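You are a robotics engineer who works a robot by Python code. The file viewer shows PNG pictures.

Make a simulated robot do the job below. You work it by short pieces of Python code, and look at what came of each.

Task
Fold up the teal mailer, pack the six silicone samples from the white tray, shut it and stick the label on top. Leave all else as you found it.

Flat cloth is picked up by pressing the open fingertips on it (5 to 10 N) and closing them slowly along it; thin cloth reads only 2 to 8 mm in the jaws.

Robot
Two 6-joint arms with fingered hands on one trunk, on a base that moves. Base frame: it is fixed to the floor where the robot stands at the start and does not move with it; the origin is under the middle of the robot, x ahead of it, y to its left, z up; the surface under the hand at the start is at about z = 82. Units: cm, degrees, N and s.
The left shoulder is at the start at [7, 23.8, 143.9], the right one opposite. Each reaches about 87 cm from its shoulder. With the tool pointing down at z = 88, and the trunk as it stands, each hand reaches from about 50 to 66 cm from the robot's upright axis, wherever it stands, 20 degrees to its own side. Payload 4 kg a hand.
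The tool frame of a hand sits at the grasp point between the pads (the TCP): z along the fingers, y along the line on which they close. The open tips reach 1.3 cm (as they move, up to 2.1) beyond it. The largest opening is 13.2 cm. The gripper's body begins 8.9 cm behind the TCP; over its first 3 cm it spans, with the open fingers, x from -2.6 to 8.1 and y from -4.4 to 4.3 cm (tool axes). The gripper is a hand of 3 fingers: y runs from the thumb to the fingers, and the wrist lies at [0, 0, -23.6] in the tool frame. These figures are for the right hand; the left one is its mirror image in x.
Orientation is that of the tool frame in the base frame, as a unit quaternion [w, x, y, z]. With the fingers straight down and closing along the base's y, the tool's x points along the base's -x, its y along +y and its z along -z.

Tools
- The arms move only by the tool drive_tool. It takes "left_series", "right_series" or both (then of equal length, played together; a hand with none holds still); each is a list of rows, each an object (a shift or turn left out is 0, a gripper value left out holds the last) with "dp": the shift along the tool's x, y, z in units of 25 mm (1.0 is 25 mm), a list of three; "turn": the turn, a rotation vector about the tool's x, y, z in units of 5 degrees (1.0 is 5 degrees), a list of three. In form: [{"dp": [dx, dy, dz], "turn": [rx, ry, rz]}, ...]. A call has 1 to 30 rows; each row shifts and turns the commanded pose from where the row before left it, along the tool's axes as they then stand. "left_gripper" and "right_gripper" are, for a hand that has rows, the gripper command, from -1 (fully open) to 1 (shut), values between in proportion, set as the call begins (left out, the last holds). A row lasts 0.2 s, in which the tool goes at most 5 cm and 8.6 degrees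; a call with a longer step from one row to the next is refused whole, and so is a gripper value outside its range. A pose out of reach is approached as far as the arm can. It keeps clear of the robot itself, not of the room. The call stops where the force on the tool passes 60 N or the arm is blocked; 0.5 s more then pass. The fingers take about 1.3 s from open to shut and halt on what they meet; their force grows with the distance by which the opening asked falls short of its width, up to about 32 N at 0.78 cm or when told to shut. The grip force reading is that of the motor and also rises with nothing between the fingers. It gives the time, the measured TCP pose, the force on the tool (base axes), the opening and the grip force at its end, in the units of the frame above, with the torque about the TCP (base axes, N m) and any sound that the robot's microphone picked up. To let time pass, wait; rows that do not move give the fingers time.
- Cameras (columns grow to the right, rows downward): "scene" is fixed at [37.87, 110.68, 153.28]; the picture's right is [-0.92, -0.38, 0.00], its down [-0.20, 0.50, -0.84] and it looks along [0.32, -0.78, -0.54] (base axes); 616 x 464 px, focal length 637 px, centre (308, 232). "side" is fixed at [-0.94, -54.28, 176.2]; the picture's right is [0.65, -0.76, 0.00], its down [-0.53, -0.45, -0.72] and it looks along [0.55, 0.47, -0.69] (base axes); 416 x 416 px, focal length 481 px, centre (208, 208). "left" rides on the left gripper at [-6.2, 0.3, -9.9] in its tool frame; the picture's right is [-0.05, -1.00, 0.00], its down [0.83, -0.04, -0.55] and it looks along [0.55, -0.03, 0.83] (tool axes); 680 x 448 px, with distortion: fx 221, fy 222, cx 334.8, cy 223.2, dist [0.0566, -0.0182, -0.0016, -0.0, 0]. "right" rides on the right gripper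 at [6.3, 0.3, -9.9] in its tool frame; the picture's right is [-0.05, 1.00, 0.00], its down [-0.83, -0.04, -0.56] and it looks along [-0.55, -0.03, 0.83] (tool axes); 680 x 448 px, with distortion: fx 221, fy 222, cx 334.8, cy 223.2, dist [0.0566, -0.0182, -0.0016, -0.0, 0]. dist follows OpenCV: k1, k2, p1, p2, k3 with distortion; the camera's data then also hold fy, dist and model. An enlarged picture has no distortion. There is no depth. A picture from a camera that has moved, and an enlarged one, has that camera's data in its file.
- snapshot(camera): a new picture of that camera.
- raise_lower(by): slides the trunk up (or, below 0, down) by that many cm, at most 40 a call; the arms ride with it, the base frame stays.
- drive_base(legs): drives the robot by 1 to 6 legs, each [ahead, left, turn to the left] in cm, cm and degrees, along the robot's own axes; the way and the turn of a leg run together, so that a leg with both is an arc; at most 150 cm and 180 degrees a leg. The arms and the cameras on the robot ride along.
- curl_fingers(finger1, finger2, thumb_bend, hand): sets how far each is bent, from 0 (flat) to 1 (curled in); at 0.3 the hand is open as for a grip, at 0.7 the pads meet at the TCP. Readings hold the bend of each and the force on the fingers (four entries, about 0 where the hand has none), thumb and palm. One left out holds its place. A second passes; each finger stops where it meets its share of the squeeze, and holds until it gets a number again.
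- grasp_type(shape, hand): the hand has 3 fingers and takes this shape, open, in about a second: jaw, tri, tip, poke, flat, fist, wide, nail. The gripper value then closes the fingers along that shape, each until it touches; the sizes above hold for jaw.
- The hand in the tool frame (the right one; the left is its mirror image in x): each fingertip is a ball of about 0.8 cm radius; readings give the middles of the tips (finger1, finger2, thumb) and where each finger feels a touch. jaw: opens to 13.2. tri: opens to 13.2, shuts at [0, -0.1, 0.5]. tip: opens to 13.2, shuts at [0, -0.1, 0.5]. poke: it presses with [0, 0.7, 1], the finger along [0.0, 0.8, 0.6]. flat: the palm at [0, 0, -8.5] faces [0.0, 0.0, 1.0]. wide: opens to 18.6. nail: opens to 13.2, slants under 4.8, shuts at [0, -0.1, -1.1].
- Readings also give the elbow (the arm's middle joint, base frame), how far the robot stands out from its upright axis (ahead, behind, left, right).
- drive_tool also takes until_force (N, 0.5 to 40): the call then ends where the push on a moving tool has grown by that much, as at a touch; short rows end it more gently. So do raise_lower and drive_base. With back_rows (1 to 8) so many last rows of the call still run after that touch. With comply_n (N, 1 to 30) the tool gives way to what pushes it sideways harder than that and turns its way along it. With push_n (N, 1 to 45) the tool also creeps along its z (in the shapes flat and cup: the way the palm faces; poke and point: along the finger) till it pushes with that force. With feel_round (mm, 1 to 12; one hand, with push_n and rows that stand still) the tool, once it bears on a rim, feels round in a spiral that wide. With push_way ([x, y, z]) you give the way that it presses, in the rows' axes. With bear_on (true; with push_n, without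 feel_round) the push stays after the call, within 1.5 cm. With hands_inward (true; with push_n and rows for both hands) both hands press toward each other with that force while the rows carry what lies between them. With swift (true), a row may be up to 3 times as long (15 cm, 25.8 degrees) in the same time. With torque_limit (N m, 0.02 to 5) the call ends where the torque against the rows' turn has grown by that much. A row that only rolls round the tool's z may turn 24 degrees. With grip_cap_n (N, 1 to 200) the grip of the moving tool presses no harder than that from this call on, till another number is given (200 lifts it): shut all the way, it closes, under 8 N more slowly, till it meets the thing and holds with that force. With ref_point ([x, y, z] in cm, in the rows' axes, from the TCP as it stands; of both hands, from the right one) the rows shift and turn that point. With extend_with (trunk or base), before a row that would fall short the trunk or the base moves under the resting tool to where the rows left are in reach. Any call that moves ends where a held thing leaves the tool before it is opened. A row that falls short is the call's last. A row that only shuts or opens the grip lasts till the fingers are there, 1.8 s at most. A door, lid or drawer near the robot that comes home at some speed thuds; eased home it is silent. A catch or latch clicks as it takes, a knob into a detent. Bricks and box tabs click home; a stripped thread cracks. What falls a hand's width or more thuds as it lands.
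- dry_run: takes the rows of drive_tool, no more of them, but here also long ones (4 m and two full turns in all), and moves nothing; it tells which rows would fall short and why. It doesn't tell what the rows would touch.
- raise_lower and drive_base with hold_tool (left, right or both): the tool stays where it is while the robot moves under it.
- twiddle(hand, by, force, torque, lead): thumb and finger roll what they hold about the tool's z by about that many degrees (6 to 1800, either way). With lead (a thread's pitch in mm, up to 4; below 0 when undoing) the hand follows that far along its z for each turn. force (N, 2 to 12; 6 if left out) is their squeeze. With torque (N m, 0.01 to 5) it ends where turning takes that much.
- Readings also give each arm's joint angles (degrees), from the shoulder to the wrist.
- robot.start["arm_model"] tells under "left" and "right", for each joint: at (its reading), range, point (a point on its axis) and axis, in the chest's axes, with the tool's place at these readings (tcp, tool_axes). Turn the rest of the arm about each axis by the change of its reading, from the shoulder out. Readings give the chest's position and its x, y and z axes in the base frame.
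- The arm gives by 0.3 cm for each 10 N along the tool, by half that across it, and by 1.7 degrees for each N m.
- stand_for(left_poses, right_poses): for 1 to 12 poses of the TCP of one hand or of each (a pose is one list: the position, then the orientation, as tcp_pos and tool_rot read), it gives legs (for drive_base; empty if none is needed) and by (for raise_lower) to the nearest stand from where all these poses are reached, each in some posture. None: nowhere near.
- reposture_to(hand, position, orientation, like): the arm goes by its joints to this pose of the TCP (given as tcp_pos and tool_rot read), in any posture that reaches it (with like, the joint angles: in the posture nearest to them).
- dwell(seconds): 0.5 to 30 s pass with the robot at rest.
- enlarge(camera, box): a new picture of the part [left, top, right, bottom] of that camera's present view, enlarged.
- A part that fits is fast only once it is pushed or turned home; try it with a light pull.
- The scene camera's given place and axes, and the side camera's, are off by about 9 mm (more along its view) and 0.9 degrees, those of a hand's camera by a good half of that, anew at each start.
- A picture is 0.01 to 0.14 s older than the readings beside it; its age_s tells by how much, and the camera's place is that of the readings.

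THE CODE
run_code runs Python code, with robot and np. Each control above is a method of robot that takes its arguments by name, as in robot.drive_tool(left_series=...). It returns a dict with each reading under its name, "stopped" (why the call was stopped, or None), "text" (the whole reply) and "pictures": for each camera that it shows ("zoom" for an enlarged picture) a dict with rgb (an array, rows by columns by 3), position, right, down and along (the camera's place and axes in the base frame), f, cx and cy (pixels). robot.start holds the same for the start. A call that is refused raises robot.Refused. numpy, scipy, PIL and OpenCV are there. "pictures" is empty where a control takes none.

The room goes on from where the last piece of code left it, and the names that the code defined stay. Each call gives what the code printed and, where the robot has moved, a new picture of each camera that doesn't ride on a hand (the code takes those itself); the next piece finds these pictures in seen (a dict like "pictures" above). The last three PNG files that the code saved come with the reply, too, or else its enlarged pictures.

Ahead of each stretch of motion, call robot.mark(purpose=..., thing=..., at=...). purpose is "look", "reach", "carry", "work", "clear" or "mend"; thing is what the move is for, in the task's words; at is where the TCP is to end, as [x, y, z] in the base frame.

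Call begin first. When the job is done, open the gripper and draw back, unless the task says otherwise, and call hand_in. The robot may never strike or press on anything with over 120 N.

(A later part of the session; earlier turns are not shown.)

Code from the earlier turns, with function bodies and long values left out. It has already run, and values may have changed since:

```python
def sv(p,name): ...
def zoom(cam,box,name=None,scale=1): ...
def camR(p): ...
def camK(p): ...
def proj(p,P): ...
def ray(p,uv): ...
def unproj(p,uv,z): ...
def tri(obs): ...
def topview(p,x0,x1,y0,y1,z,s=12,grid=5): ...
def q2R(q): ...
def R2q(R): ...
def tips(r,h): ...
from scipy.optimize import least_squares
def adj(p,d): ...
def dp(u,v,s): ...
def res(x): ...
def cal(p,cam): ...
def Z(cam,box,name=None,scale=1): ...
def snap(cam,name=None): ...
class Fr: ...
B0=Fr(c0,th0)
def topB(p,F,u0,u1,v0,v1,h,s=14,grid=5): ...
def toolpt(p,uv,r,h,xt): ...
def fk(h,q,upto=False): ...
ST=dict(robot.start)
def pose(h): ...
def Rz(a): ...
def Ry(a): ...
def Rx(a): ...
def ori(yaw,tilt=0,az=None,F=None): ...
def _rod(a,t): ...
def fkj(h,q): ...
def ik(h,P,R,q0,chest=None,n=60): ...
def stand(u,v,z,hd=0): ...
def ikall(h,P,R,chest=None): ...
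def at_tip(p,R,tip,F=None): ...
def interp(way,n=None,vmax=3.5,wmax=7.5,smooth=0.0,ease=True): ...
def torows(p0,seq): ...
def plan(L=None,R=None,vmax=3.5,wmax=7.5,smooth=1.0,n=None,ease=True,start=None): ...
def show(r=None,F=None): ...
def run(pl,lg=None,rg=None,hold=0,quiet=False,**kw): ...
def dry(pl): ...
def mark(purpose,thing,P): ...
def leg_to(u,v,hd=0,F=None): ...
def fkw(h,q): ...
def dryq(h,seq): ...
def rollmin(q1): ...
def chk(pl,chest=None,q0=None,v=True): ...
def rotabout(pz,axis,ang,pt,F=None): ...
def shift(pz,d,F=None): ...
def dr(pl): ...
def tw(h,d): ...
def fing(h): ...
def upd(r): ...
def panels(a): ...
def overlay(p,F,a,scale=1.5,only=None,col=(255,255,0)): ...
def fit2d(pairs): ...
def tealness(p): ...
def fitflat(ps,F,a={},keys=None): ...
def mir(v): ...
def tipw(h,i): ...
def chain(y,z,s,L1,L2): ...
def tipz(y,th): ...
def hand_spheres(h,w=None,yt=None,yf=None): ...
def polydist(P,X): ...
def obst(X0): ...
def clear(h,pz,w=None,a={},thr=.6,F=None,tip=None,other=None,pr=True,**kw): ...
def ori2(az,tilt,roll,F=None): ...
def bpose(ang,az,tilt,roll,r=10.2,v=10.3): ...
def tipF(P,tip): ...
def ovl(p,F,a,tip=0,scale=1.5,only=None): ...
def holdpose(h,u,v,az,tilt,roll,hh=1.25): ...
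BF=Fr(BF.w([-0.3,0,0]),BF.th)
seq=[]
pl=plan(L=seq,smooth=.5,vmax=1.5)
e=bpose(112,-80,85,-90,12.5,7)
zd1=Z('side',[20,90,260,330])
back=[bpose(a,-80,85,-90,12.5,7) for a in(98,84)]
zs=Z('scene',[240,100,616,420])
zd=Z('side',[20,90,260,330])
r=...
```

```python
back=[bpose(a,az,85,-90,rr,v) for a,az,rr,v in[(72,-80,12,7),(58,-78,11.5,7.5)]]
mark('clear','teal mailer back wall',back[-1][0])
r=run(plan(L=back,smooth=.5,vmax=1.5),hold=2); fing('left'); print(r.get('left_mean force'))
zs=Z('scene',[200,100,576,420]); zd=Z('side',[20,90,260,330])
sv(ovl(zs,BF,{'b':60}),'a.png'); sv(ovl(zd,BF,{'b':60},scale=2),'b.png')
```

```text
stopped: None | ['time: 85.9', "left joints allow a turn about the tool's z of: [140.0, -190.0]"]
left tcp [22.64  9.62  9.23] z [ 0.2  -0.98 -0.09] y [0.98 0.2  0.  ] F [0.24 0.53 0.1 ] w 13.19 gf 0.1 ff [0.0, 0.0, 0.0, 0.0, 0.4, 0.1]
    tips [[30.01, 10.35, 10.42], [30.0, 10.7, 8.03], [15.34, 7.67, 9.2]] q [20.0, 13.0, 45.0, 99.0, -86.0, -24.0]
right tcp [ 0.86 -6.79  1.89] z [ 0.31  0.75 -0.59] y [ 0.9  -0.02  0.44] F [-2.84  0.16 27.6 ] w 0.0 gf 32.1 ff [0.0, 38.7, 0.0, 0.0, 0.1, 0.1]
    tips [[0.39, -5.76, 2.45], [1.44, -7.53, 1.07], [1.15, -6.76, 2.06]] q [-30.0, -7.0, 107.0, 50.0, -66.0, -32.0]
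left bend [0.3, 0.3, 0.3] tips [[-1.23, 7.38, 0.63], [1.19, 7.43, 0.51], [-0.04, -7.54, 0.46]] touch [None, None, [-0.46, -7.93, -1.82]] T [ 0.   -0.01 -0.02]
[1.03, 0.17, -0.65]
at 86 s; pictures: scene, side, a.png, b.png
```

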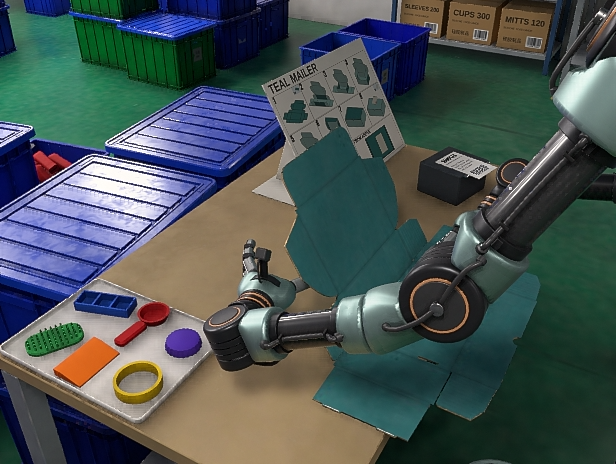

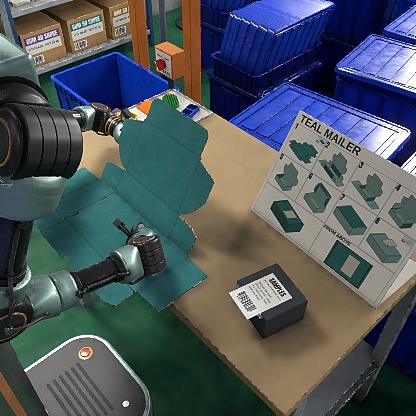

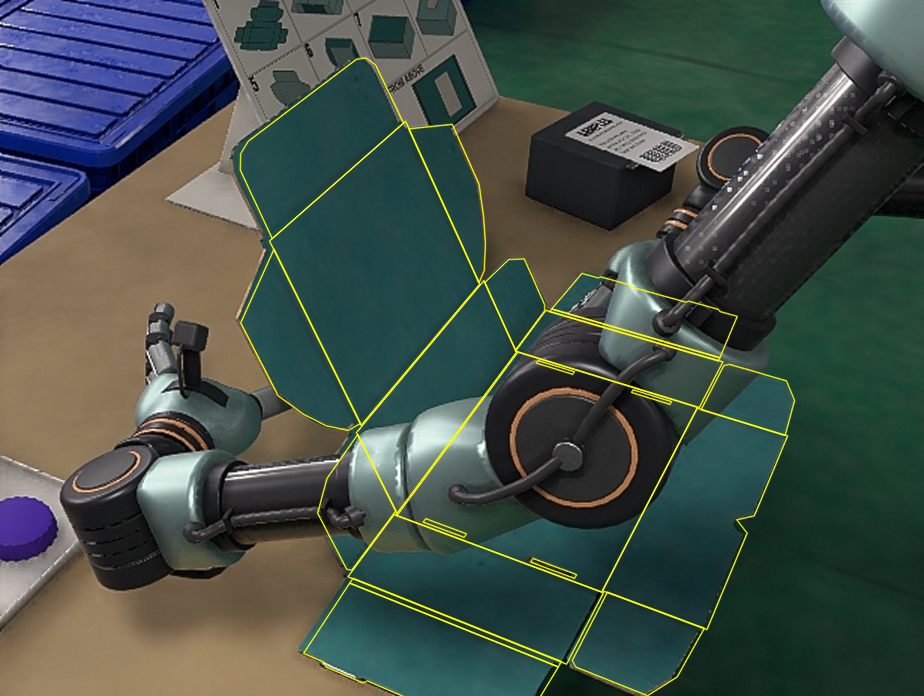

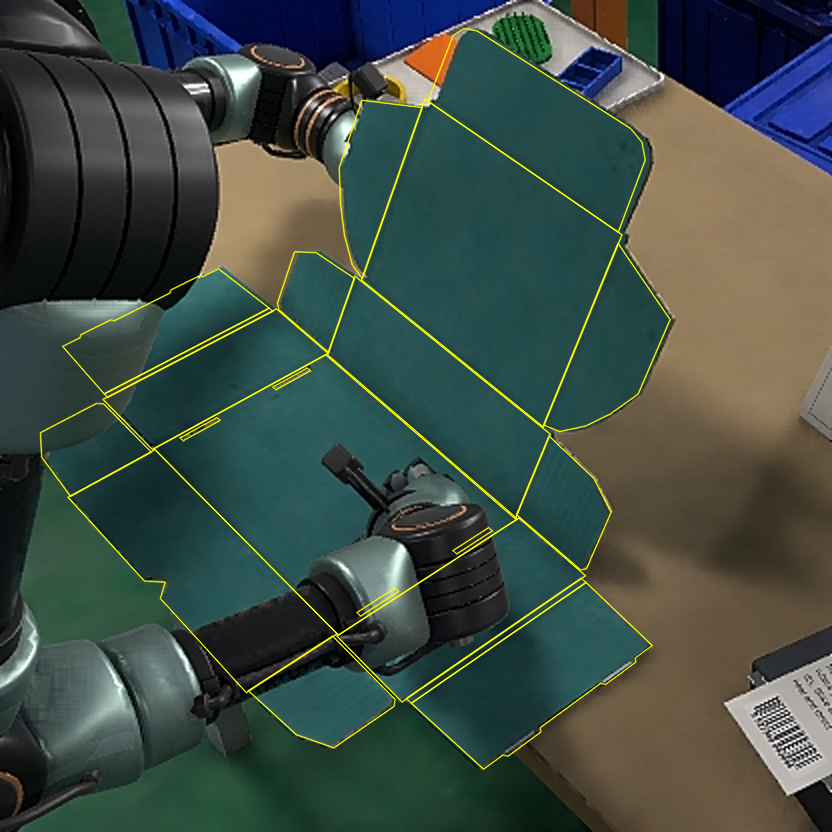

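```python
lowp=bpose(43,-70,85,-90,11.5,7.5)
hp=holdpose('right',1.5,-23.6,90,32,90)
for b in(90,120,150,175): clear('right',hp,0,{'b':b},thr=1.2)
def bp2(ang,rr,v,az=-82,tilt=85):
    roll=-90+np.interp(ang,[0,100,150,180],[0,0,50,75]); return bpose(ang,az,tilt,roll,rr,v)
seq=[bp2(*x) for x in[(55,12.5,6.5,-74),(70,14.5,4.5,-80),(85,16.5,3),(100,17,2.5),(115,17,2.5),(130,17,2.5),(142,17,2.5),(152,17,2.5)]]
for a,pz in zip((55,70,85,100,115,130,142,152),seq): print(a,end=''); clear('left',pz,13.2,{'b':a,'dfL':4})
pl=plan(L=[lowp]+seq,smooth=.5,vmax=2.5); chk(pl); dr(pl)
plr=plan(R=[shift(pose('right'),[0,-.5,2.5]),shift(hp,[0,1,2.5]),shift(hp,[0,0,.2])],vmax=2.5,smooth=1); chk(plr); dr(plr)
```

```text
{'iR': ('f2tip', -0.0), 'table': ('f2tip', 0.3)}
    {'iR': ('f2tip', -0.0), 'table': ('f2tip', 0.3)}
    {'beR': ('f13', 0.8), 'iR': ('f2tip', -0.0), 'table': ('f2tip', 0.3)}
    {'iR': ('f2tip', -0.0), 'table': ('f2tip', 0.3)}
55    {'lid': ('th2', -0.5), 'dfL': ('th2', -0.5)}
70    {'lid': ('th3', -0.1), 'dfL': ('th1', 0.6)}
85    {'lid': ('th3', 0.0)}
100    {'lid': ('th3', 0.1)}
115    {'lid': ('th3', 0.1)}
130    {'lid': ('thtip', 0.2)}
142    {'lid': ('thtip', 0.2)}
152    {'lid': ('thtip', 0.1)}
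left rows 17 bad [] rollmargin 20.3 maxstep 10 end [-28.  14. 107. 100. -77. -62.] min [-28.  11.  42.  96. -84. -62.] max [ 21.  15. 107. 103. -77.  -2.]
dry {}
right rows 9 bad [] rollmargin 0.7 maxstep 8 end [-18.  19. 109.  50. -88.   5.] min [-30.  -6. 109.  46. -89. -30.] max [-18.  19. 116.  50. -68.   6.]
dry {}
at 86 s; pictures: scene, side
```

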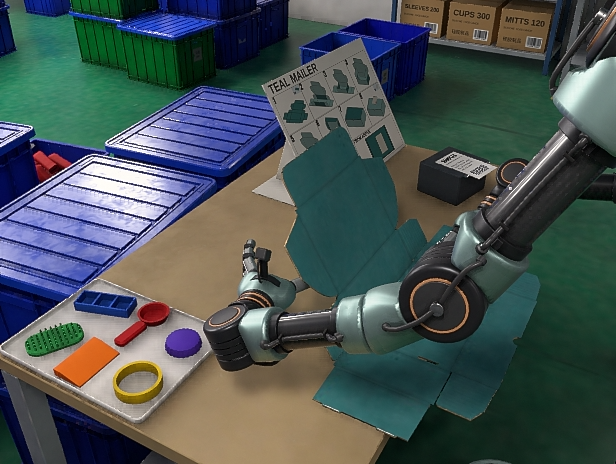

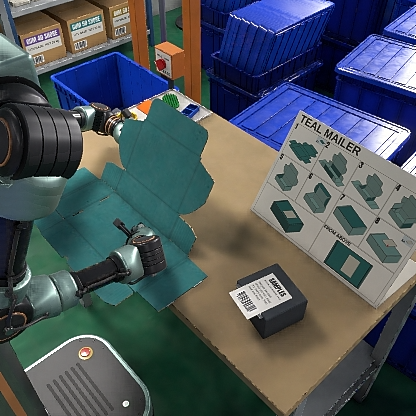

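```python
def press(h,n,rows=4):
    return upd(robot.drive_tool(**{h+'_series':[{'dp':[0,0,0]}]*rows},push_n=n,push_way=tw(h,[0,0,-1]),bear_on=True))
hp=holdpose('right',1.5,-24,90,32,90)
mark('clear','teal mailer back wall',lowp[0])
r=run(plan(L=[lowp],vmax=1.5),quiet=True); print(ST['left_finger forces'])
zd0=Z('side',[20,90,260,330])
mark('reach','teal mailer wing',hp[0])
plr=plan(R=[shift(pose('right'),[0,-.5,3]),shift(hp,[0,1,3]),shift(hp,[0,0,.75])],vmax=2.5,smooth=1)
r=run(plr,quiet=True); print(tipw('right',1),ST['right_wrist_force'])
r=press('right',26,6); show(r)
zd=Z('side',[20,90,260,330]); sv(ovl(zd0,BF,{'b':45},scale=2),'a.png'); sv(ovl(zd,BF,{'b':45},scale=2),'b.png')
```

```text
[0.1, 0.0, 0.0, 0.1, 0.1, 0.0]
[  1.33 -23.99   1.25] [1.6, 1.5, 3.7]
stopped: None | ['time: 90.8', "right joints allow a turn about the tool's z of: [160.0, -170.0]"]
left tcp [24.14 10.64  7.14] z [ 0.35 -0.93 -0.09] y [ 0.94  0.35 -0.  ] F [-0.42  0.15  0.7 ] w 13.19 gf 0.1 ff [0.1, 0.0, 0.0, 0.1, 0.1, 0.0]
    tips [[31.33, 12.51, 8.28], [31.25, 12.83, 5.88], [17.23, 7.59, 7.17]] q [18.0, 13.0, 43.0, 104.0, -79.0, -27.0]
right tcp [  1.56 -22.85   1.7 ] z [-0.01  0.53 -0.85] y [ 1.   -0.   -0.01] F [ 6.27  3.08 24.4 ] w 0.0 gf 32.2 ff [0.0, 37.8, 0.0, 0.0, 0.0, 0.0]
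    tips [[1.43, -21.64, 2.17], [1.44, -23.99, 1.13], [1.92, -22.85, 1.7]] q [-18.0, 18.0, 108.0, 49.0, -87.0, 4.0]
at 91 s; pictures: scene, side, a.png, b.png
```

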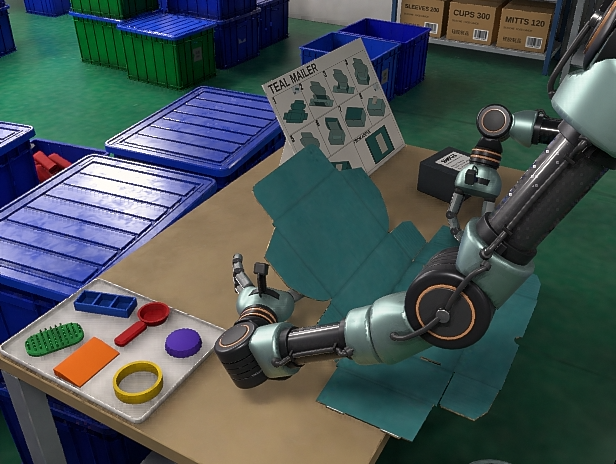

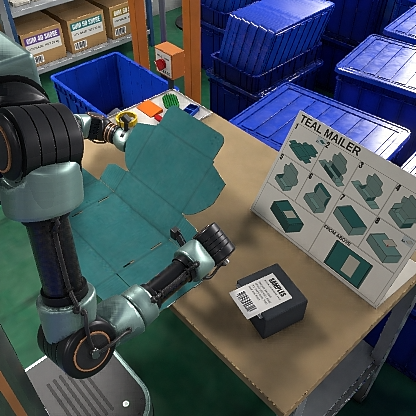

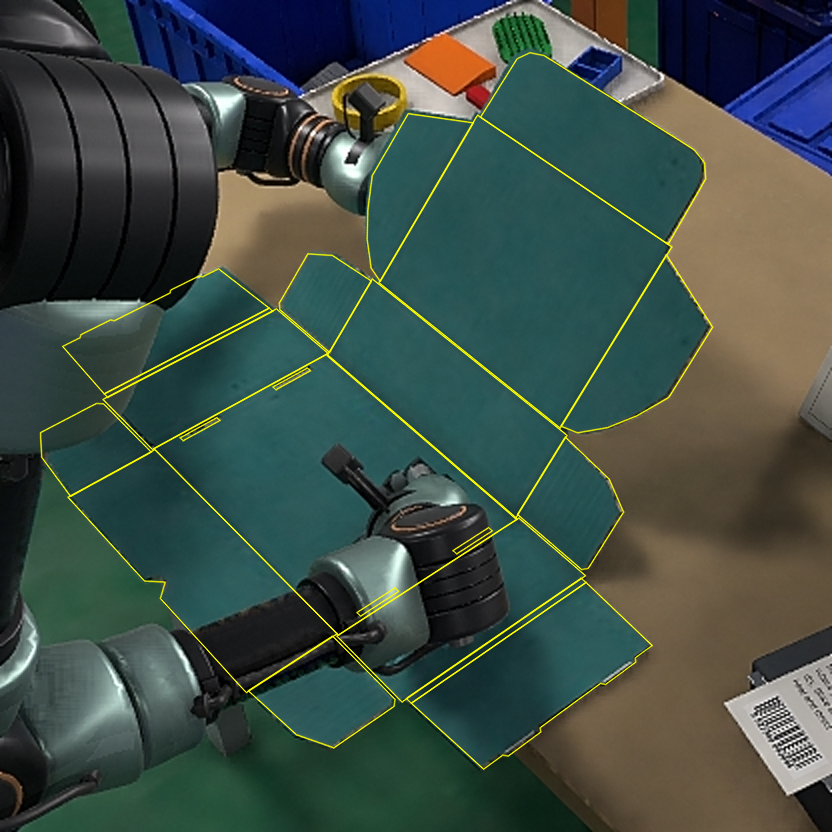

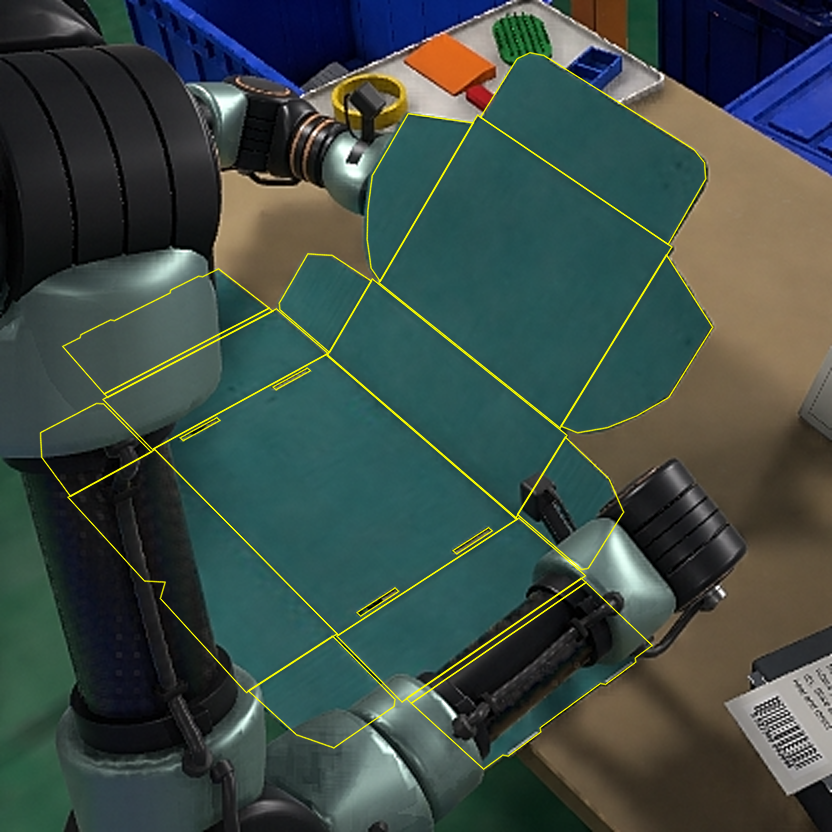

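```python
seq[-1]=bp2(150,17,2.5)
mark('work','teal mailer back wall',seq[-1][0])
r=run(plan(L=seq,smooth=.5,vmax=2.2),hold=3); fing('left'); print(r.get('left_mean force'))
zs=Z('scene',[240,150,616,450]); zd=Z('side',[20,90,260,330])
sv(ovl(zs,BF,{'b':150}),'a.png'); sv(ovl(zd,BF,{'b':150},scale=2),'b.png')
```

```text
stopped: None | ['time: 95.3', "left joints allow a turn about the tool's z of: [110.0, -230.0]"]
left tcp [-1.35  3.17 15.44] z [ 0.14 -0.99 -0.08] y [0.64 0.03 0.76] F [ 1.77 -1.3   2.8 ] w 13.12 gf 0.0 ff [0.1, 0.1, 0.0, 0.1, 2.8, 0.1]
    tips [[2.57, 2.55, 21.82], [4.4, 3.06, 20.32], [-6.17, 2.5, 9.67]] q [-28.0, 14.0, 108.0, 100.0, -76.0, -60.0]
right tcp [  1.63 -22.92   1.6 ] z [-0.01  0.53 -0.85] y [ 1.   -0.   -0.01] F [ 6.75  3.34 24.4 ] w 0.0 gf 32.5 ff [0.0, 38.0, 0.0, 0.0, 0.0, 0.0]
    tips [[1.5, -21.72, 2.06], [1.34, -24.01, 1.12], [2.08, -23.03, 1.77]] q [-17.0, 18.0, 108.0, 49.0, -87.0, 4.0]
left bend [0.3, 0.3, 0.31] tips [[-1.23, 7.38, 0.63], [1.19, 7.43, 0.51], [-0.04, -7.54, 0.46]] touch [None, None, [0.51, -8.41, 0.39]] T [-0.11  0.02  0.04]
[1.99, -1.16, 2.66]
at 95 s; pictures: scene, side, a.png, b.png
```

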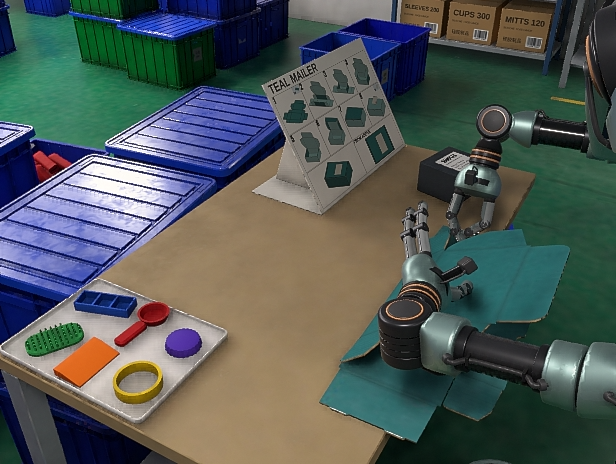

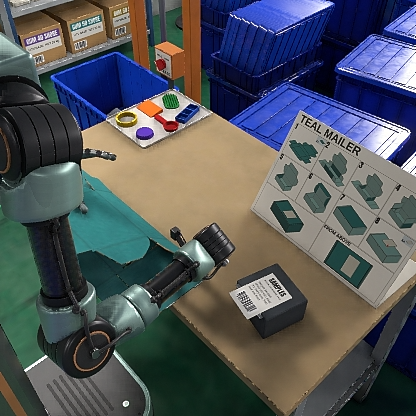

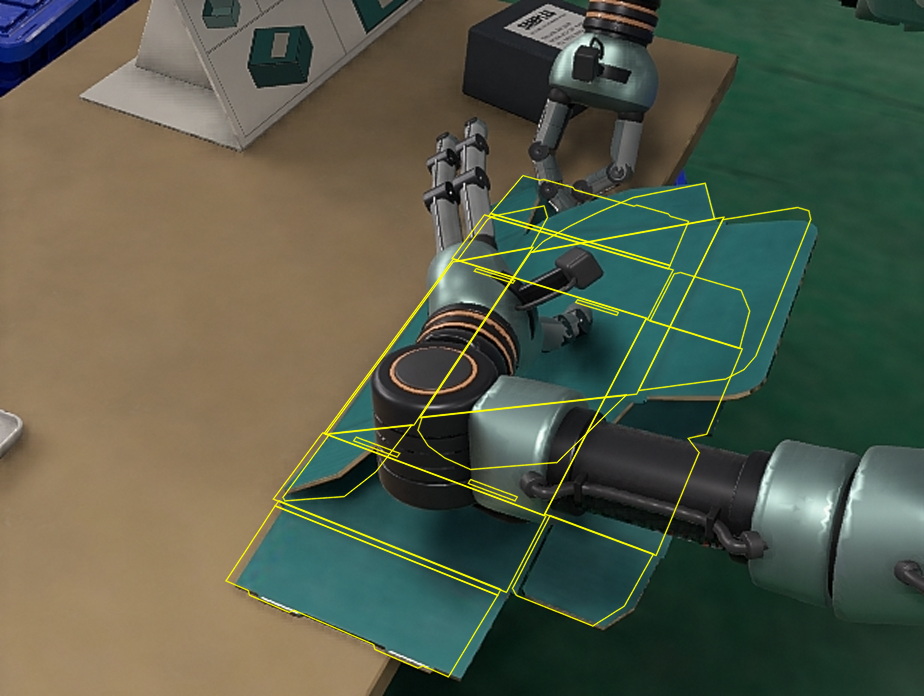

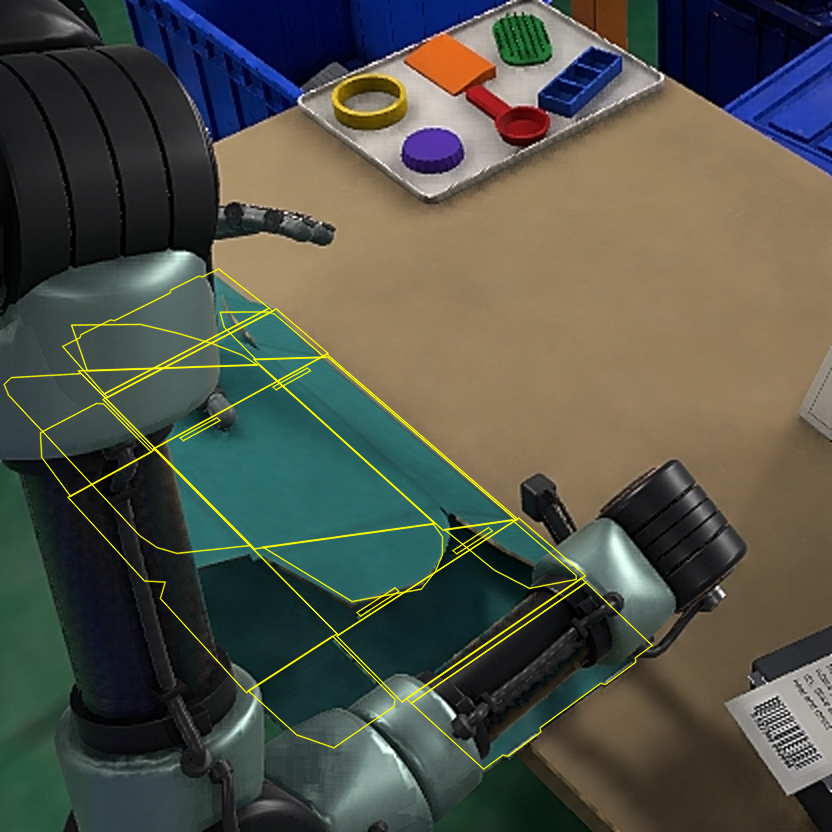

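```python
def fitpts(obs,F,a,free,fpose=True,pr=True):
    """obs: (pic, scale, panel, vertex index, u, v)"""
    def mk(x):
        aa=dict(a); aa.update(dict(zip(free,x[3:]))); G=Fr(F.w([x[0],x[1],0]),F.th+x[2]); return G,aa
    def rs(x):
        G,aa=mk(x); P=panels(aa); r=[]
        for p,s,n,i,u,v in obs: r+=list((proj(p,G.w(P[n][i]))-dp(u,v,s))*s/2)
        return np.r_[r,x[:3]/(2. if fpose else .001),(x[3:]-np.array([a.get(k,0) for k in free]))/40]
    s=least_squares(rs,np.r_[0,0,0,[a.get(k,0) for k in free]],loss='soft_l1'); G,aa=mk(s.x)
    if pr: print('centre',B0.l(G.c)[:2],'dth',round(G.th-B0.th,2),{k:round(float(aa[k]),1) for k in free},'res',np.round(s.fun[:2*len(obs)]*2))
    return G,aa
G,aa=fitpts([(zd,2,'beR',5,455,513),(zd,2,'dfR',5,355,603),(zd,2,'lid',1,250,556),(zs,1.5,'iL',1,459,678),(zs,1.5,'iL',10,236,585),(zs,1.5,'feL',3,606,627),(zd,2,'feR',3,331,747),(zs,1.5,'beL',3,330,478),(zs,1.5,'beL',2,288,491)],BF,{'b':142,'lid':12},['b','lid'])
sv(ovl(zs,G,aa),'a.png'); sv(ovl(zd,G,aa,scale=2),'b.png')
```

```text
centre [-15.77  -0.46] dth 0.5 {'b': 133.8, 'lid': 25.1} res [-2. -4. -0. -0.  6.  1. -1.  0. -2. -2. -4. -0. -0.  5. 10.  1.  3.  9.]
at 95 s; pictures: a.png, b.png
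```

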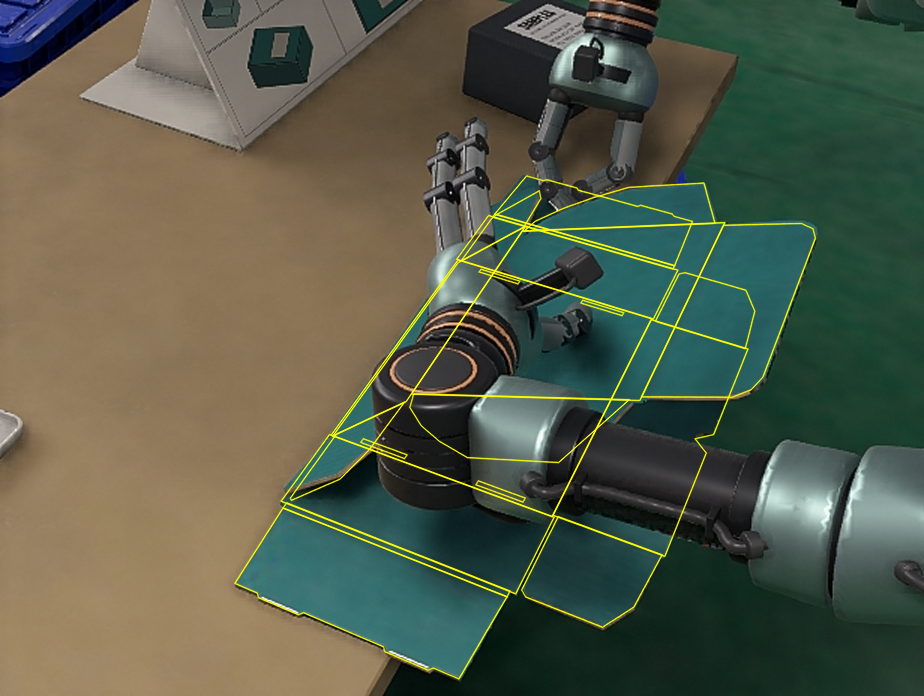

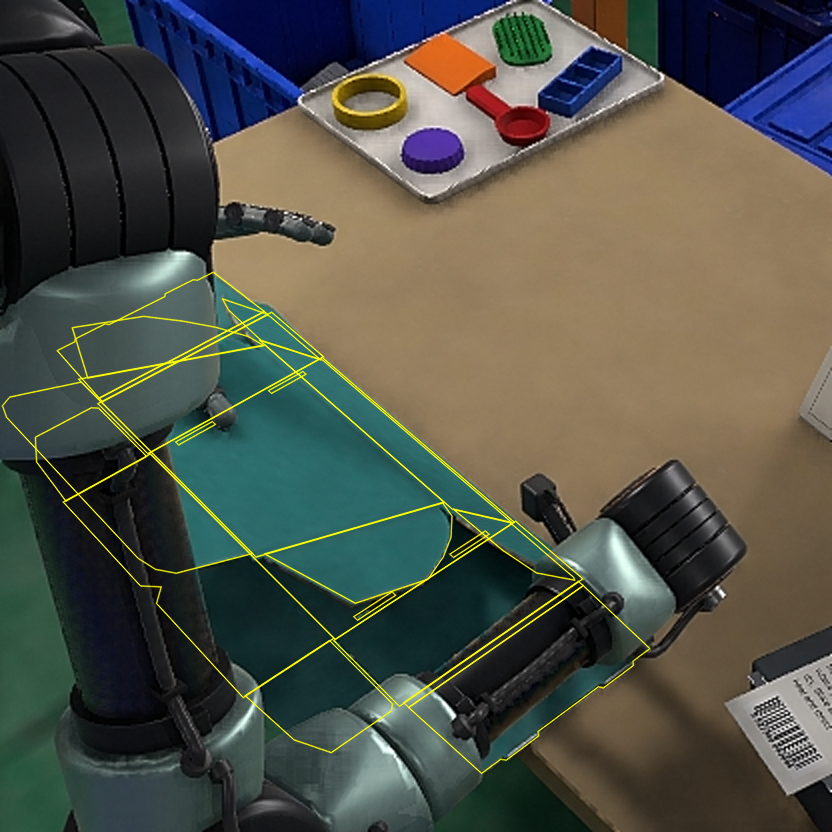

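```python
BF=G; UE=-19.1-B0.l(BF.c)[0]
back=[bp2(*x) for x in[(135,16,3),(115,15,4),(95,13.5,5.5),(78,12,7),(62,11,7.5,-78)]]
pl=plan(L=back,smooth=.5,vmax=2.2); chk(pl)
mark('clear','teal mailer back wall',back[-1][0])
r=run(pl,hold=2); fing('left')
zs=Z('scene',[200,100,576,420]); zd=Z('side',[20,50,280,310])
sv(ovl(zs,BF,{'b':72,'lid':10}),'a.png'); sv(ovl(zd,BF,{'b':72,'lid':10},scale=2),'b.png')
```

```text
left rows 13 bad [] rollmargin 22.0 maxstep 9 end [ 16.  13.  52. 101. -85. -21.] min [-26.  13.  52. 100. -86. -55.] max [ 16.  15. 107. 101. -77. -10.]
stopped: None | ['time: 99.5', "left joints allow a turn about the tool's z of: [150.0, -190.0]"]
left tcp [21.46  9.68  9.38] z [ 0.21 -0.97 -0.09] y [0.98 0.21 0.  ] F [ 0.33 -0.26  0.1 ] w 13.19 gf 0.0 ff [0.1, 0.0, 0.0, 0.1, 0.1, 0.1]
    tips [[28.84, 10.5, 10.55], [28.81, 10.85, 8.15], [14.08, 7.71, 9.34]] q [14.0, 14.0, 54.0, 100.0, -84.0, -20.0]
right tcp [  2.18 -22.61   1.55] z [-0.    0.52 -0.85] y [ 1.   -0.01 -0.01] F [ 6.67  4.1  25.8 ] w 0.0 gf 32.0 ff [0.1, 38.2, 0.0, 0.0, 0.0, 0.0]
    tips [[2.05, -21.4, 2.01], [1.69, -23.8, 1.19], [2.63, -22.72, 1.72]] q [-17.0, 18.0, 108.0, 49.0, -87.0, 4.0]
left bend [0.3, 0.3, 0.29] tips [[-1.23, 7.38, 0.63], [1.19, 7.43, 0.51], [0.0, -7.63, 0.39]] touch None T [0.01 0.   0.04]
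at 100 s; pictures: scene, side, a.png, b.png
```

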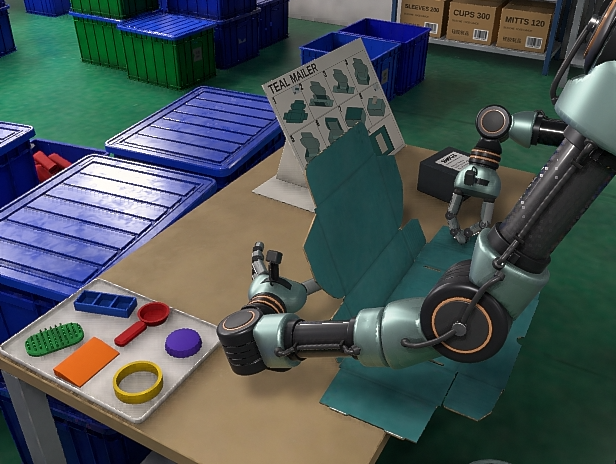

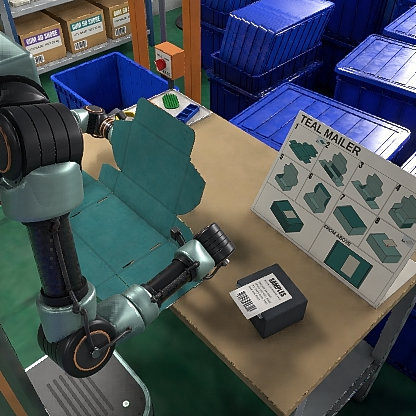

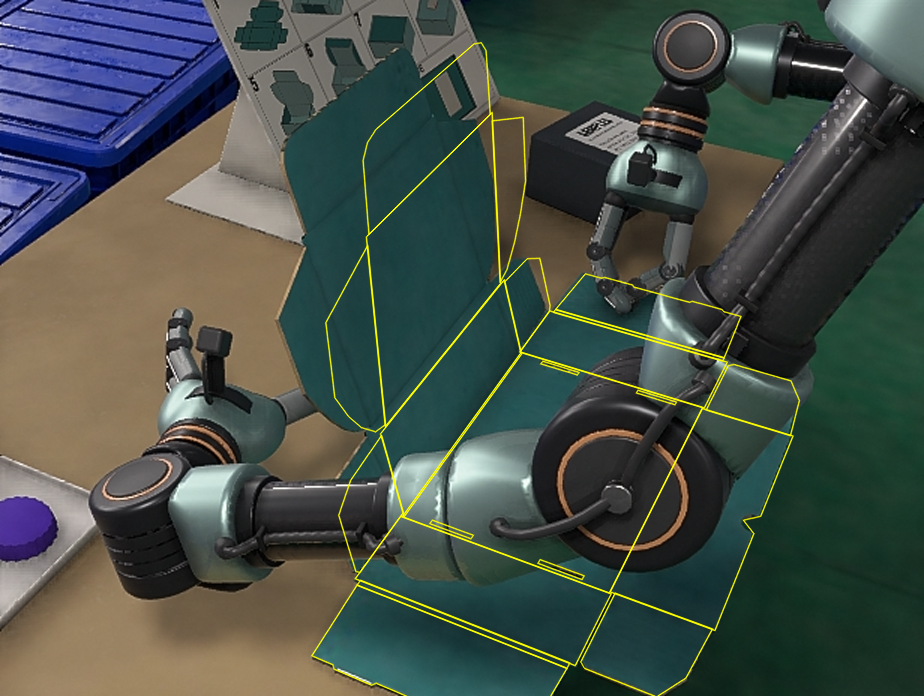

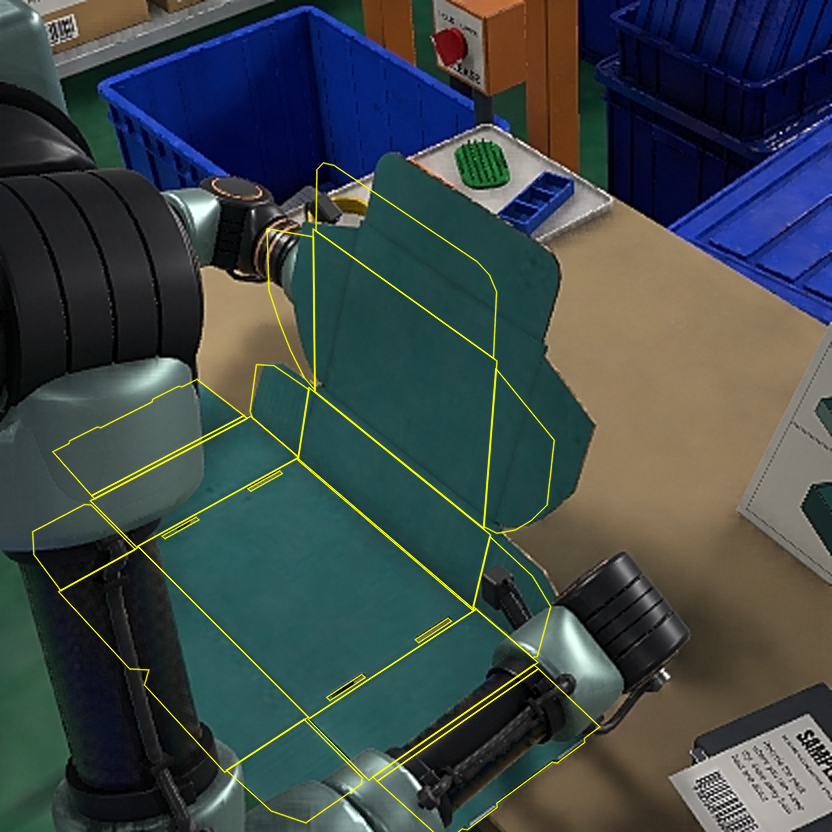

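```python
G,aa=fitpts([(zd,2,'beR',5,497,532),(zd,2,'dfR',5,595,425),(zd,2,'lid',1,546,345),(zd,2,'lid',2,362,228),(zd,2,'beL',3,262,362),(zs,1.5,'dfL',5,277,320),(zs,1.5,'lid',2,303,236),(zs,1.5,'iL',10,313,656),(zd,2,'feR',3,305,822),(zs,1.5,'beR',3,535,258)],BF,{'b':66,'lid':2},['b','lid','dfL'])
sv(ovl(zs,G,aa),'a.png'); sv(ovl(zd,G,aa,scale=2),'b.png')
```

```text
centre [-15.77  -0.41] dth 0.59 {'b': 65.6, 'lid': 1.2, 'dfL': 3.4} res [-0.  1. -0.  1.  0.  2.  0. -8. -1.  1.  0.  0.  1.  1. -1.  0.  1.  0. -3.  0.]
at 100 s; pictures: a.png, b.png
```

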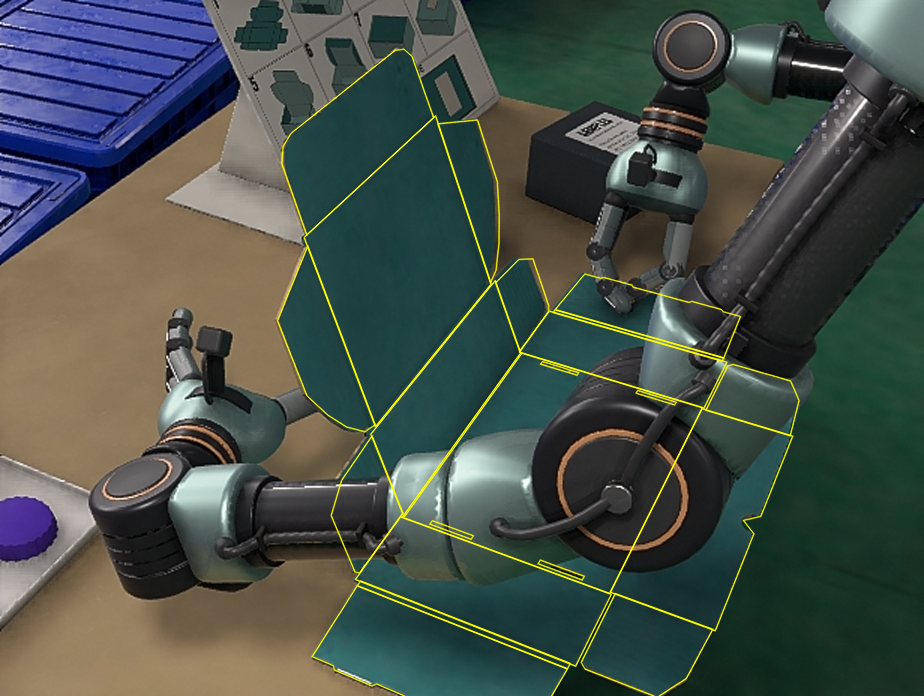

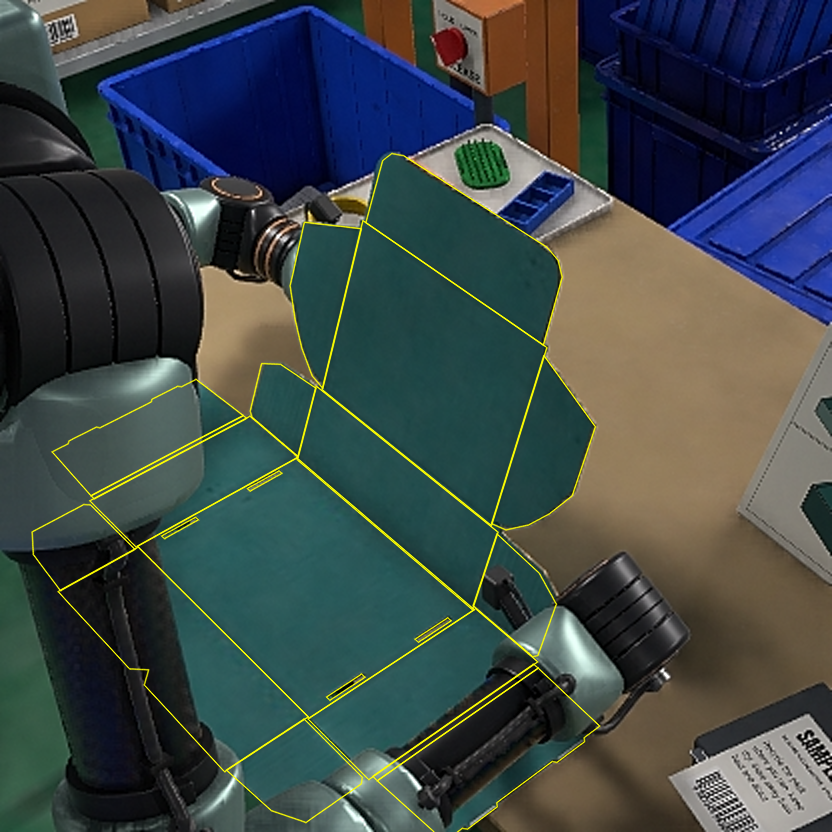

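```python
BF=G; UE=-19.1-B0.l(BF.c)[0]; A={'b':65.6,'lid':1.2,'dfL':3.4}; print(UE)
def mirror(pz,F=None):
    F=F or BF; M=F.R@np.diag([1,-1,1.])@F.R.T; return F.c+M@(pz[0]-F.c),M@pz[1]@np.diag([-1,1,1.])
def zy(z,y,F=None):
    F=F or BF; z=np.array(z,float); z/=np.linalg.norm(z); y=np.array(y,float); y-=z*(y@z); y/=np.linalg.norm(y); return F.R@np.c_[np.cross(y,z),y,z]
def dirv(az,tilt): return Rz(az)@np.array([np.sin(np.radians(tilt)),0,-np.cos(np.radians(tilt))])
def thumb(w): y=w/2+.87; return np.array([0,-y,tipz(y,1)])
def fingr(w): y=w/2+.8; return np.array([0,y,tipz(y,0)])
# right hand poses
def fpose(ang,az=38,tilt=88,rr=6.0,v=-7.5):
    R=ori2(az,tilt,90); t=np.radians(ang); p=[-8.15-rr*np.cos(t)-1.05*np.sin(t),v,.12+rr*np.sin(t)-1.05*np.cos(t)]
    return at_tip(p,R,[1.2*np.cos(t)**3,.3,.4],BF),R
holdL=(at_tip([1.5,3.8,1.25],ori2(-90,27,0),[0,0,.3],BF),ori2(-90,27,0))
clear('left',holdL,0,{**A,'f':135},thr=1.0); clear('left',holdL,0,{**A,'f':85,'b':88},thr=1.0)
fs=[fpose(a,tilt=t) for a,t in[(-10,90),(0,90),(20,90),(45,88),(70,84),(90,80),(115,72),(135,65)]]
for a,pz in zip((0,0,20,45,70,90,115,135),fs): print(a,end=''); clear('right',pz,0,{**A,'f':a},other=(holdL,0))
def earp(v,h=3.2,tilt=68,u=0): R=ori2(90,tilt,90); return at_tip([u,v,h],R,[0,0,0],BF),R
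W=5.5
def wpose(al,rr=5.5,u=-6.3,az=25,tilt=88):
    R=ori2(az,tilt,np.interp(al,[0,90],[180,90])); t=np.radians(al); p=[u,-12.45-rr*np.cos(t)-1.1*np.sin(t),.12+rr*np.sin(t)-1.1*np.cos(t)]
    return at_tip(p,R,thumb(W),BF),R
A2={**A,'f':73,'feR':88,'beR':88}
ws=[wpose(a) for a in(-8,0,20,45,70,90)]
for a,pz in zip((0,0,20,45,70,90),ws): print('w',a,end=''); clear('right',pz,W,{**A2,'wR':a},other=(holdL,0))
def rpose(psi,z,d=5.3,u=-1.0,y=(0,-1,0)):
    R=zy(z,y); t=np.radians(psi); c=np.array([-12.2,7.7]); p=c+d*np.array([np.sin(t),np.cos(t)])+1.15*np.array([-np.cos(t),np.sin(t)])
    return at_tip([u,p[0],p[1]],R,thumb(W),BF),R
rs=[rpose(p,z,u=u) for p,z,u in[(0,dirv(45,68),-4),(30,dirv(60,50),-2.5),(60,dirv(70,32),-1.5),(90,dirv(70,18),-1),(105,dirv(60,10),-1)]]
for a,pz in zip((0,30,60,90,105),rs): print('r',a,BF.l(pz[0]+pz[1]@fingr(W)),end=''); clear('right',pz,W,{**A2,'wR':90,'rR':a/2,'iR':a/2,'b':80},other=(holdL,0))
pinch=(at_tip([-1,-12.2,3],zy(dirv(60,8),[0,-1,0]),[0,0,.5],BF),zy(dirv(60,8),[0,-1,0]))
allR=fs+[fs[4],earp(-24),earp(-8),earp(-24)]+ws+rs+[pinch]
for D,v,z in[(48,0,132),(52,0,130),(55,0,128),(52,2,130)]:
    print(D,v,z); ch=stand(B0.l(BF.c)[0]-D,v-.4,z)
    chk(plan(R=allR,L=[holdL],smooth=0,start={'right':fs[0],'left':holdL}),ch,q0={'right':[-10,5,0,80,100,-40,0],'left':[20,-10,0,60,10,-90,-90]})
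```

```text
-3.3273067332186024
    {'base': ('thtip', -0.6), 'table': ('thtip', -0.2)}
    {'base': ('thtip', -0.6), 'table': ('thtip', -0.2)}
0    {}
0    {'f': ('f12', 0.0), 'feR': ('f12', 0.0)}
20    {'f': ('f13', -0.2), 'feR': ('f12', 0.1)}
45    {'f': ('f13', -0.7), 'feR': ('f12', -0.0)}
70    {'f': ('f13', -0.7), 'feR': ('f12', 0.3)}
90    {'f': ('f1tip', -0.3)}
115    {'f': ('f2tip', -0.4)}
135    {'f': ('f2tip', -0.4)}
w 0    {'wR': ('th2', 0.0)}
w 0    {'wR': ('th3', -0.5), 'rR': ('th2', 0.2)}
w 20    {'wR': ('th3', -0.2), 'rR': ('th2', 0.5)}
w 45    {'wR': ('th3', 0.1), 'table': ('f1tip', -0.5)}
w 70    {'wR': ('thtip', 0.3), 'table': ('f23', 0.6)}
w 90    {'feR': ('thtip', 0.3), 'wR': ('thtip', 0.3)}
r 0 [  0.08 -18.77  10.67]    {'iR': ('thtip', 0.1)}
r 30 [ -0.07 -15.91   8.78]    {'iR': ('thtip', -0.1)}
r 60 [ -0.75 -14.4    7.86]    {'iR': ('thtip', -0.1)}
r 90 [ -0.77 -13.76   6.78]    {'feR': ('f2tip', 0.4), 'wR': ('f1tip', 0.5), 'iR': ('thtip', -0.1)}
r 105 [ -0.91 -13.87   6.37]    {'feR': ('f2tip', 0.6), 'iR': ('thtip', -0.1)}
48 0 132
left rows 69 bad [] rollmargin -3.9 maxstep 23 end [ 15. -13.  83.  14. -97. -84.] min [ 15. -13.  83.  14. -97. -84.] max [ 15. -13.  83.  14. -97. -84.]
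right rows 69 bad [] rollmargin -10.9 maxstep 53 end [   9.  -17.   98.  -10. -104.   89.] min [ -37.  -20.   41.  -12. -110.  -53.] max [ 22.  24. 118. 147. -27.  97.]
52 0 130
left rows 69 bad [] rollmargin -1.0 maxstep 15 end [ 23. -12.  75.  16. -96. -83.] min [ 23. -12.  75.  16. -96. -83.] max [ 23. -12.  75.  16. -96. -83.]
right rows 69 bad [] rollmargin -7.6 maxstep 46 end [  17.  -15.   92.   -8. -105.   91.] min [ -32.  -18.   33.   -9. -111.  -46.] max [ 32.  23. 115. 143. -27.  98.]
55 0 128
left rows 69 bad [] rollmargin 1.1 maxstep 10 end [ 30. -11.  69.  17. -96. -82.] min [ 30. -11.  69.  17. -96. -82.] max [ 30. -11.  69.  17. -96. -82.]
right rows 69 bad [] rollmargin -4.7 maxstep 40 end [  24.  -14.   86.   -6. -106.   92.] min [ -28.  -16.   22.   -7. -111.  -40.] max [ 42.  22. 112. 139. -25.  98.]
52 2 130
left rows 69 bad [] rollmargin -3.5 maxstep 14 end [ 24. -15.  74.  14. -95. -82.] min [ 24. -15.  74.  14. -95. -82.] max [ 24. -15.  74.  14. -95. -82.]
right rows 69 bad [] rollmargin -4.0 maxstep 46 end [  17.  -12.   93.   -5. -106.   91.] min [ -32.  -14.   25.   -5. -111.  -46.] max [ 36.  27. 113. 145. -26.  99.]
at 100 s; pictures: none, as the robot has not moved
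```

```python
cb=BF.l(ST['chest position']); print(cb); dB=np.array([-54-cb[0],0-cb[1],128-ST['chest position'][2]]); print(dB)
rs=[rpose(p,z,u=u) for p,z,u in[(0,dirv(45,68),-4),(30,dirv(62,50),-2.5),(60,dirv(78,34),-1.5),(90,dirv(88,24),-1),(105,dirv(90,20),-1)]]
pinch=(at_tip([-1,-12.2,3],zy(dirv(90,14),[0,-1,0]),[0,0,.5],BF),zy(dirv(90,14),[0,-1,0]))
ch=stand(B0.l(BF.c)[0]-54,-.4,128)
for nm,s_,q in[('front',fs,[-10,5,0,80,100,-40,0]),('ear',[earp(-24),earp(-8)],[20,10,0,50,80,-90,0]),('wing',ws+rs+[pinch],[-10,5,0,80,100,-40,90])]:
    print(nm,end=' '); chk(plan(R=s_,smooth=0,start={'right':s_[0]}),ch,q0={'right':ik('right',*s_[0],q,ch)[0]})
Lend=shift((at_tip([-1,29,8],holdL[1],[0,0,0],BF),holdL[1]),-dB); Rend=shift((at_tip([-20.5,-14,3],fs[0][1],[0,0,0],BF),fs[0][1]),-dB)
pl=plan(L=[shift(pose('left'),[0,14,1]),Lend],R=[shift(pose('right'),[0,0,4]),Rend],smooth=2); chk(pl); dr(pl)
for i in range(len(pl['left'])):
    o=clear('left',pl['left'][i],13.2,A,pr=False,thr=1); o2=clear('right',pl['right'][i],0,A,pr=False,thr=1)
    if o or o2: print(i,o,o2)
print(BF.l(Lend[0]),BF.l(Rend[0]))
```

```text
[-29.61  -2.93  54.89]
[-24.39   2.93  -8.89]
front right rows 7 bad [] rollmargin 1.3 maxstep 19 end [-16.  -8. 113.  42. -52.  33.] min [-30.  -8.  89.  42. -52. -41.] max [-16.  -2. 114. 119. -40.  33.]
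ear right rows 6 bad [] rollmargin 18.4 maxstep 7 end [ 26.   7.  56.  74. -91.  -8.] min [  26.    7.   38.   74. -100.  -21.] max [ 35.  20.  56.  81. -91.  -8.]
wing right rows 29 bad [] rollmargin 2.4 maxstep 25 end [  24.   -9.   85.    6. -109.   95.] min [ -23.   -9.   78.    6. -113.  -22.] max [ 26.  22. 114. 139. -26. 101.]
left rows 20 bad [] rollmargin 24.8 maxstep 7 end [  26.   25.   83.   53. -108.  -83.] min [  16.   15.   24.   53. -109.  -83.] max [ 35.  26.  83. 105. -86. -22.]
right rows 20 bad [] rollmargin 15.4 maxstep 6 end [-40.   9. 103. 130. -44. -41.] min [-40.   9. 103.  49. -88. -41.] max [-17.  30. 115. 130. -41.  12.]
dry {}
0 {'lid': ('th3', 0.6), 'dfL': ('th3', 0.6)} {'iR': ('f2tip', 0.2), 'table': ('f2tip', 0.5)}
1 {'dfL': ('th3', 0.7)} {}
[23.39 26.07 16.89] [  3.89 -16.93  11.89]
at 100 s; pictures: scene, side
```

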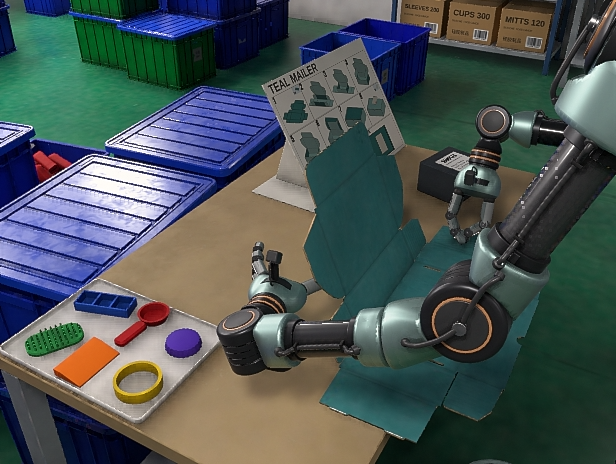

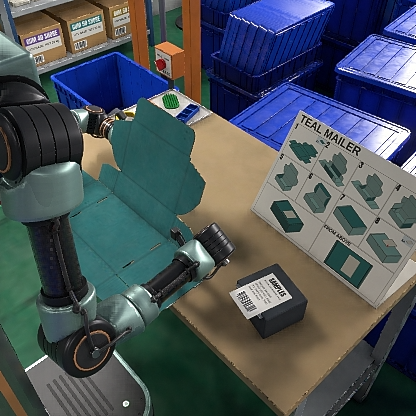

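```python
mark('clear','teal mailer',Lend[0])
r=run(pl,lg=1.0,quiet=True); print(r['stopped'])
mark('reach','teal mailer front wall',Rend[0]+BF.d(dB))
r=upd(robot.drive_base(legs=[leg_to(-54.2,0,0,Fr(BF.c,B0.th))])); print(r['stopped'],BF.l(ST['chest position']),ST['robot x, y, heading'])
r=upd(robot.raise_lower(by=128-ST['chest position'][2])); show(r); print(BF.l(ST['chest position']))
zs=Z('scene',[240,130,616,460]); zd=Z('side',[20,60,280,320])
sv(ovl(zs,BF,A),'a.png'); sv(ovl(zd,BF,A,scale=2),'b.png')
```

```text
None
None [-54.66   0.33  54.83] [-3.25, 27.98, -7.2]
stopped: None | ['time: 108.4']
left tcp [-1.63 29.1   8.09] z [ 0.   -0.45 -0.89] y [-0.   -0.89  0.45] F [ 0.48  1.06 -0.1 ] w 0.01 gf 32.1 ff [0.0, 0.1, 0.0, 0.0, 0.1, 0.1]
    tips [[-2.89, 29.17, 7.81], [-0.49, 29.23, 7.81], [-1.58, 29.11, 8.09]] q [25.0, 26.0, 84.0, 53.0, -108.0, -82.0]
right tcp [-21.87 -13.75   1.91] z [ 0.79  0.62 -0.01] y [ 0.62 -0.79 -0.  ] F [ 0.73 -0.22 -0.8 ] w 0.0 gf 31.6 ff [0.0, 0.0, 0.0, 0.0, 0.0, 0.1]
    tips [[-21.74, -13.45, 3.15], [-22.05, -13.49, 0.74], [-21.74, -13.92, 1.97]] q [-41.0, 9.0, 102.0, 131.0, -46.0, -43.0]
[-54.65   0.31  46.06]
at 108 s; pictures: scene, side, a.png, b.png
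```

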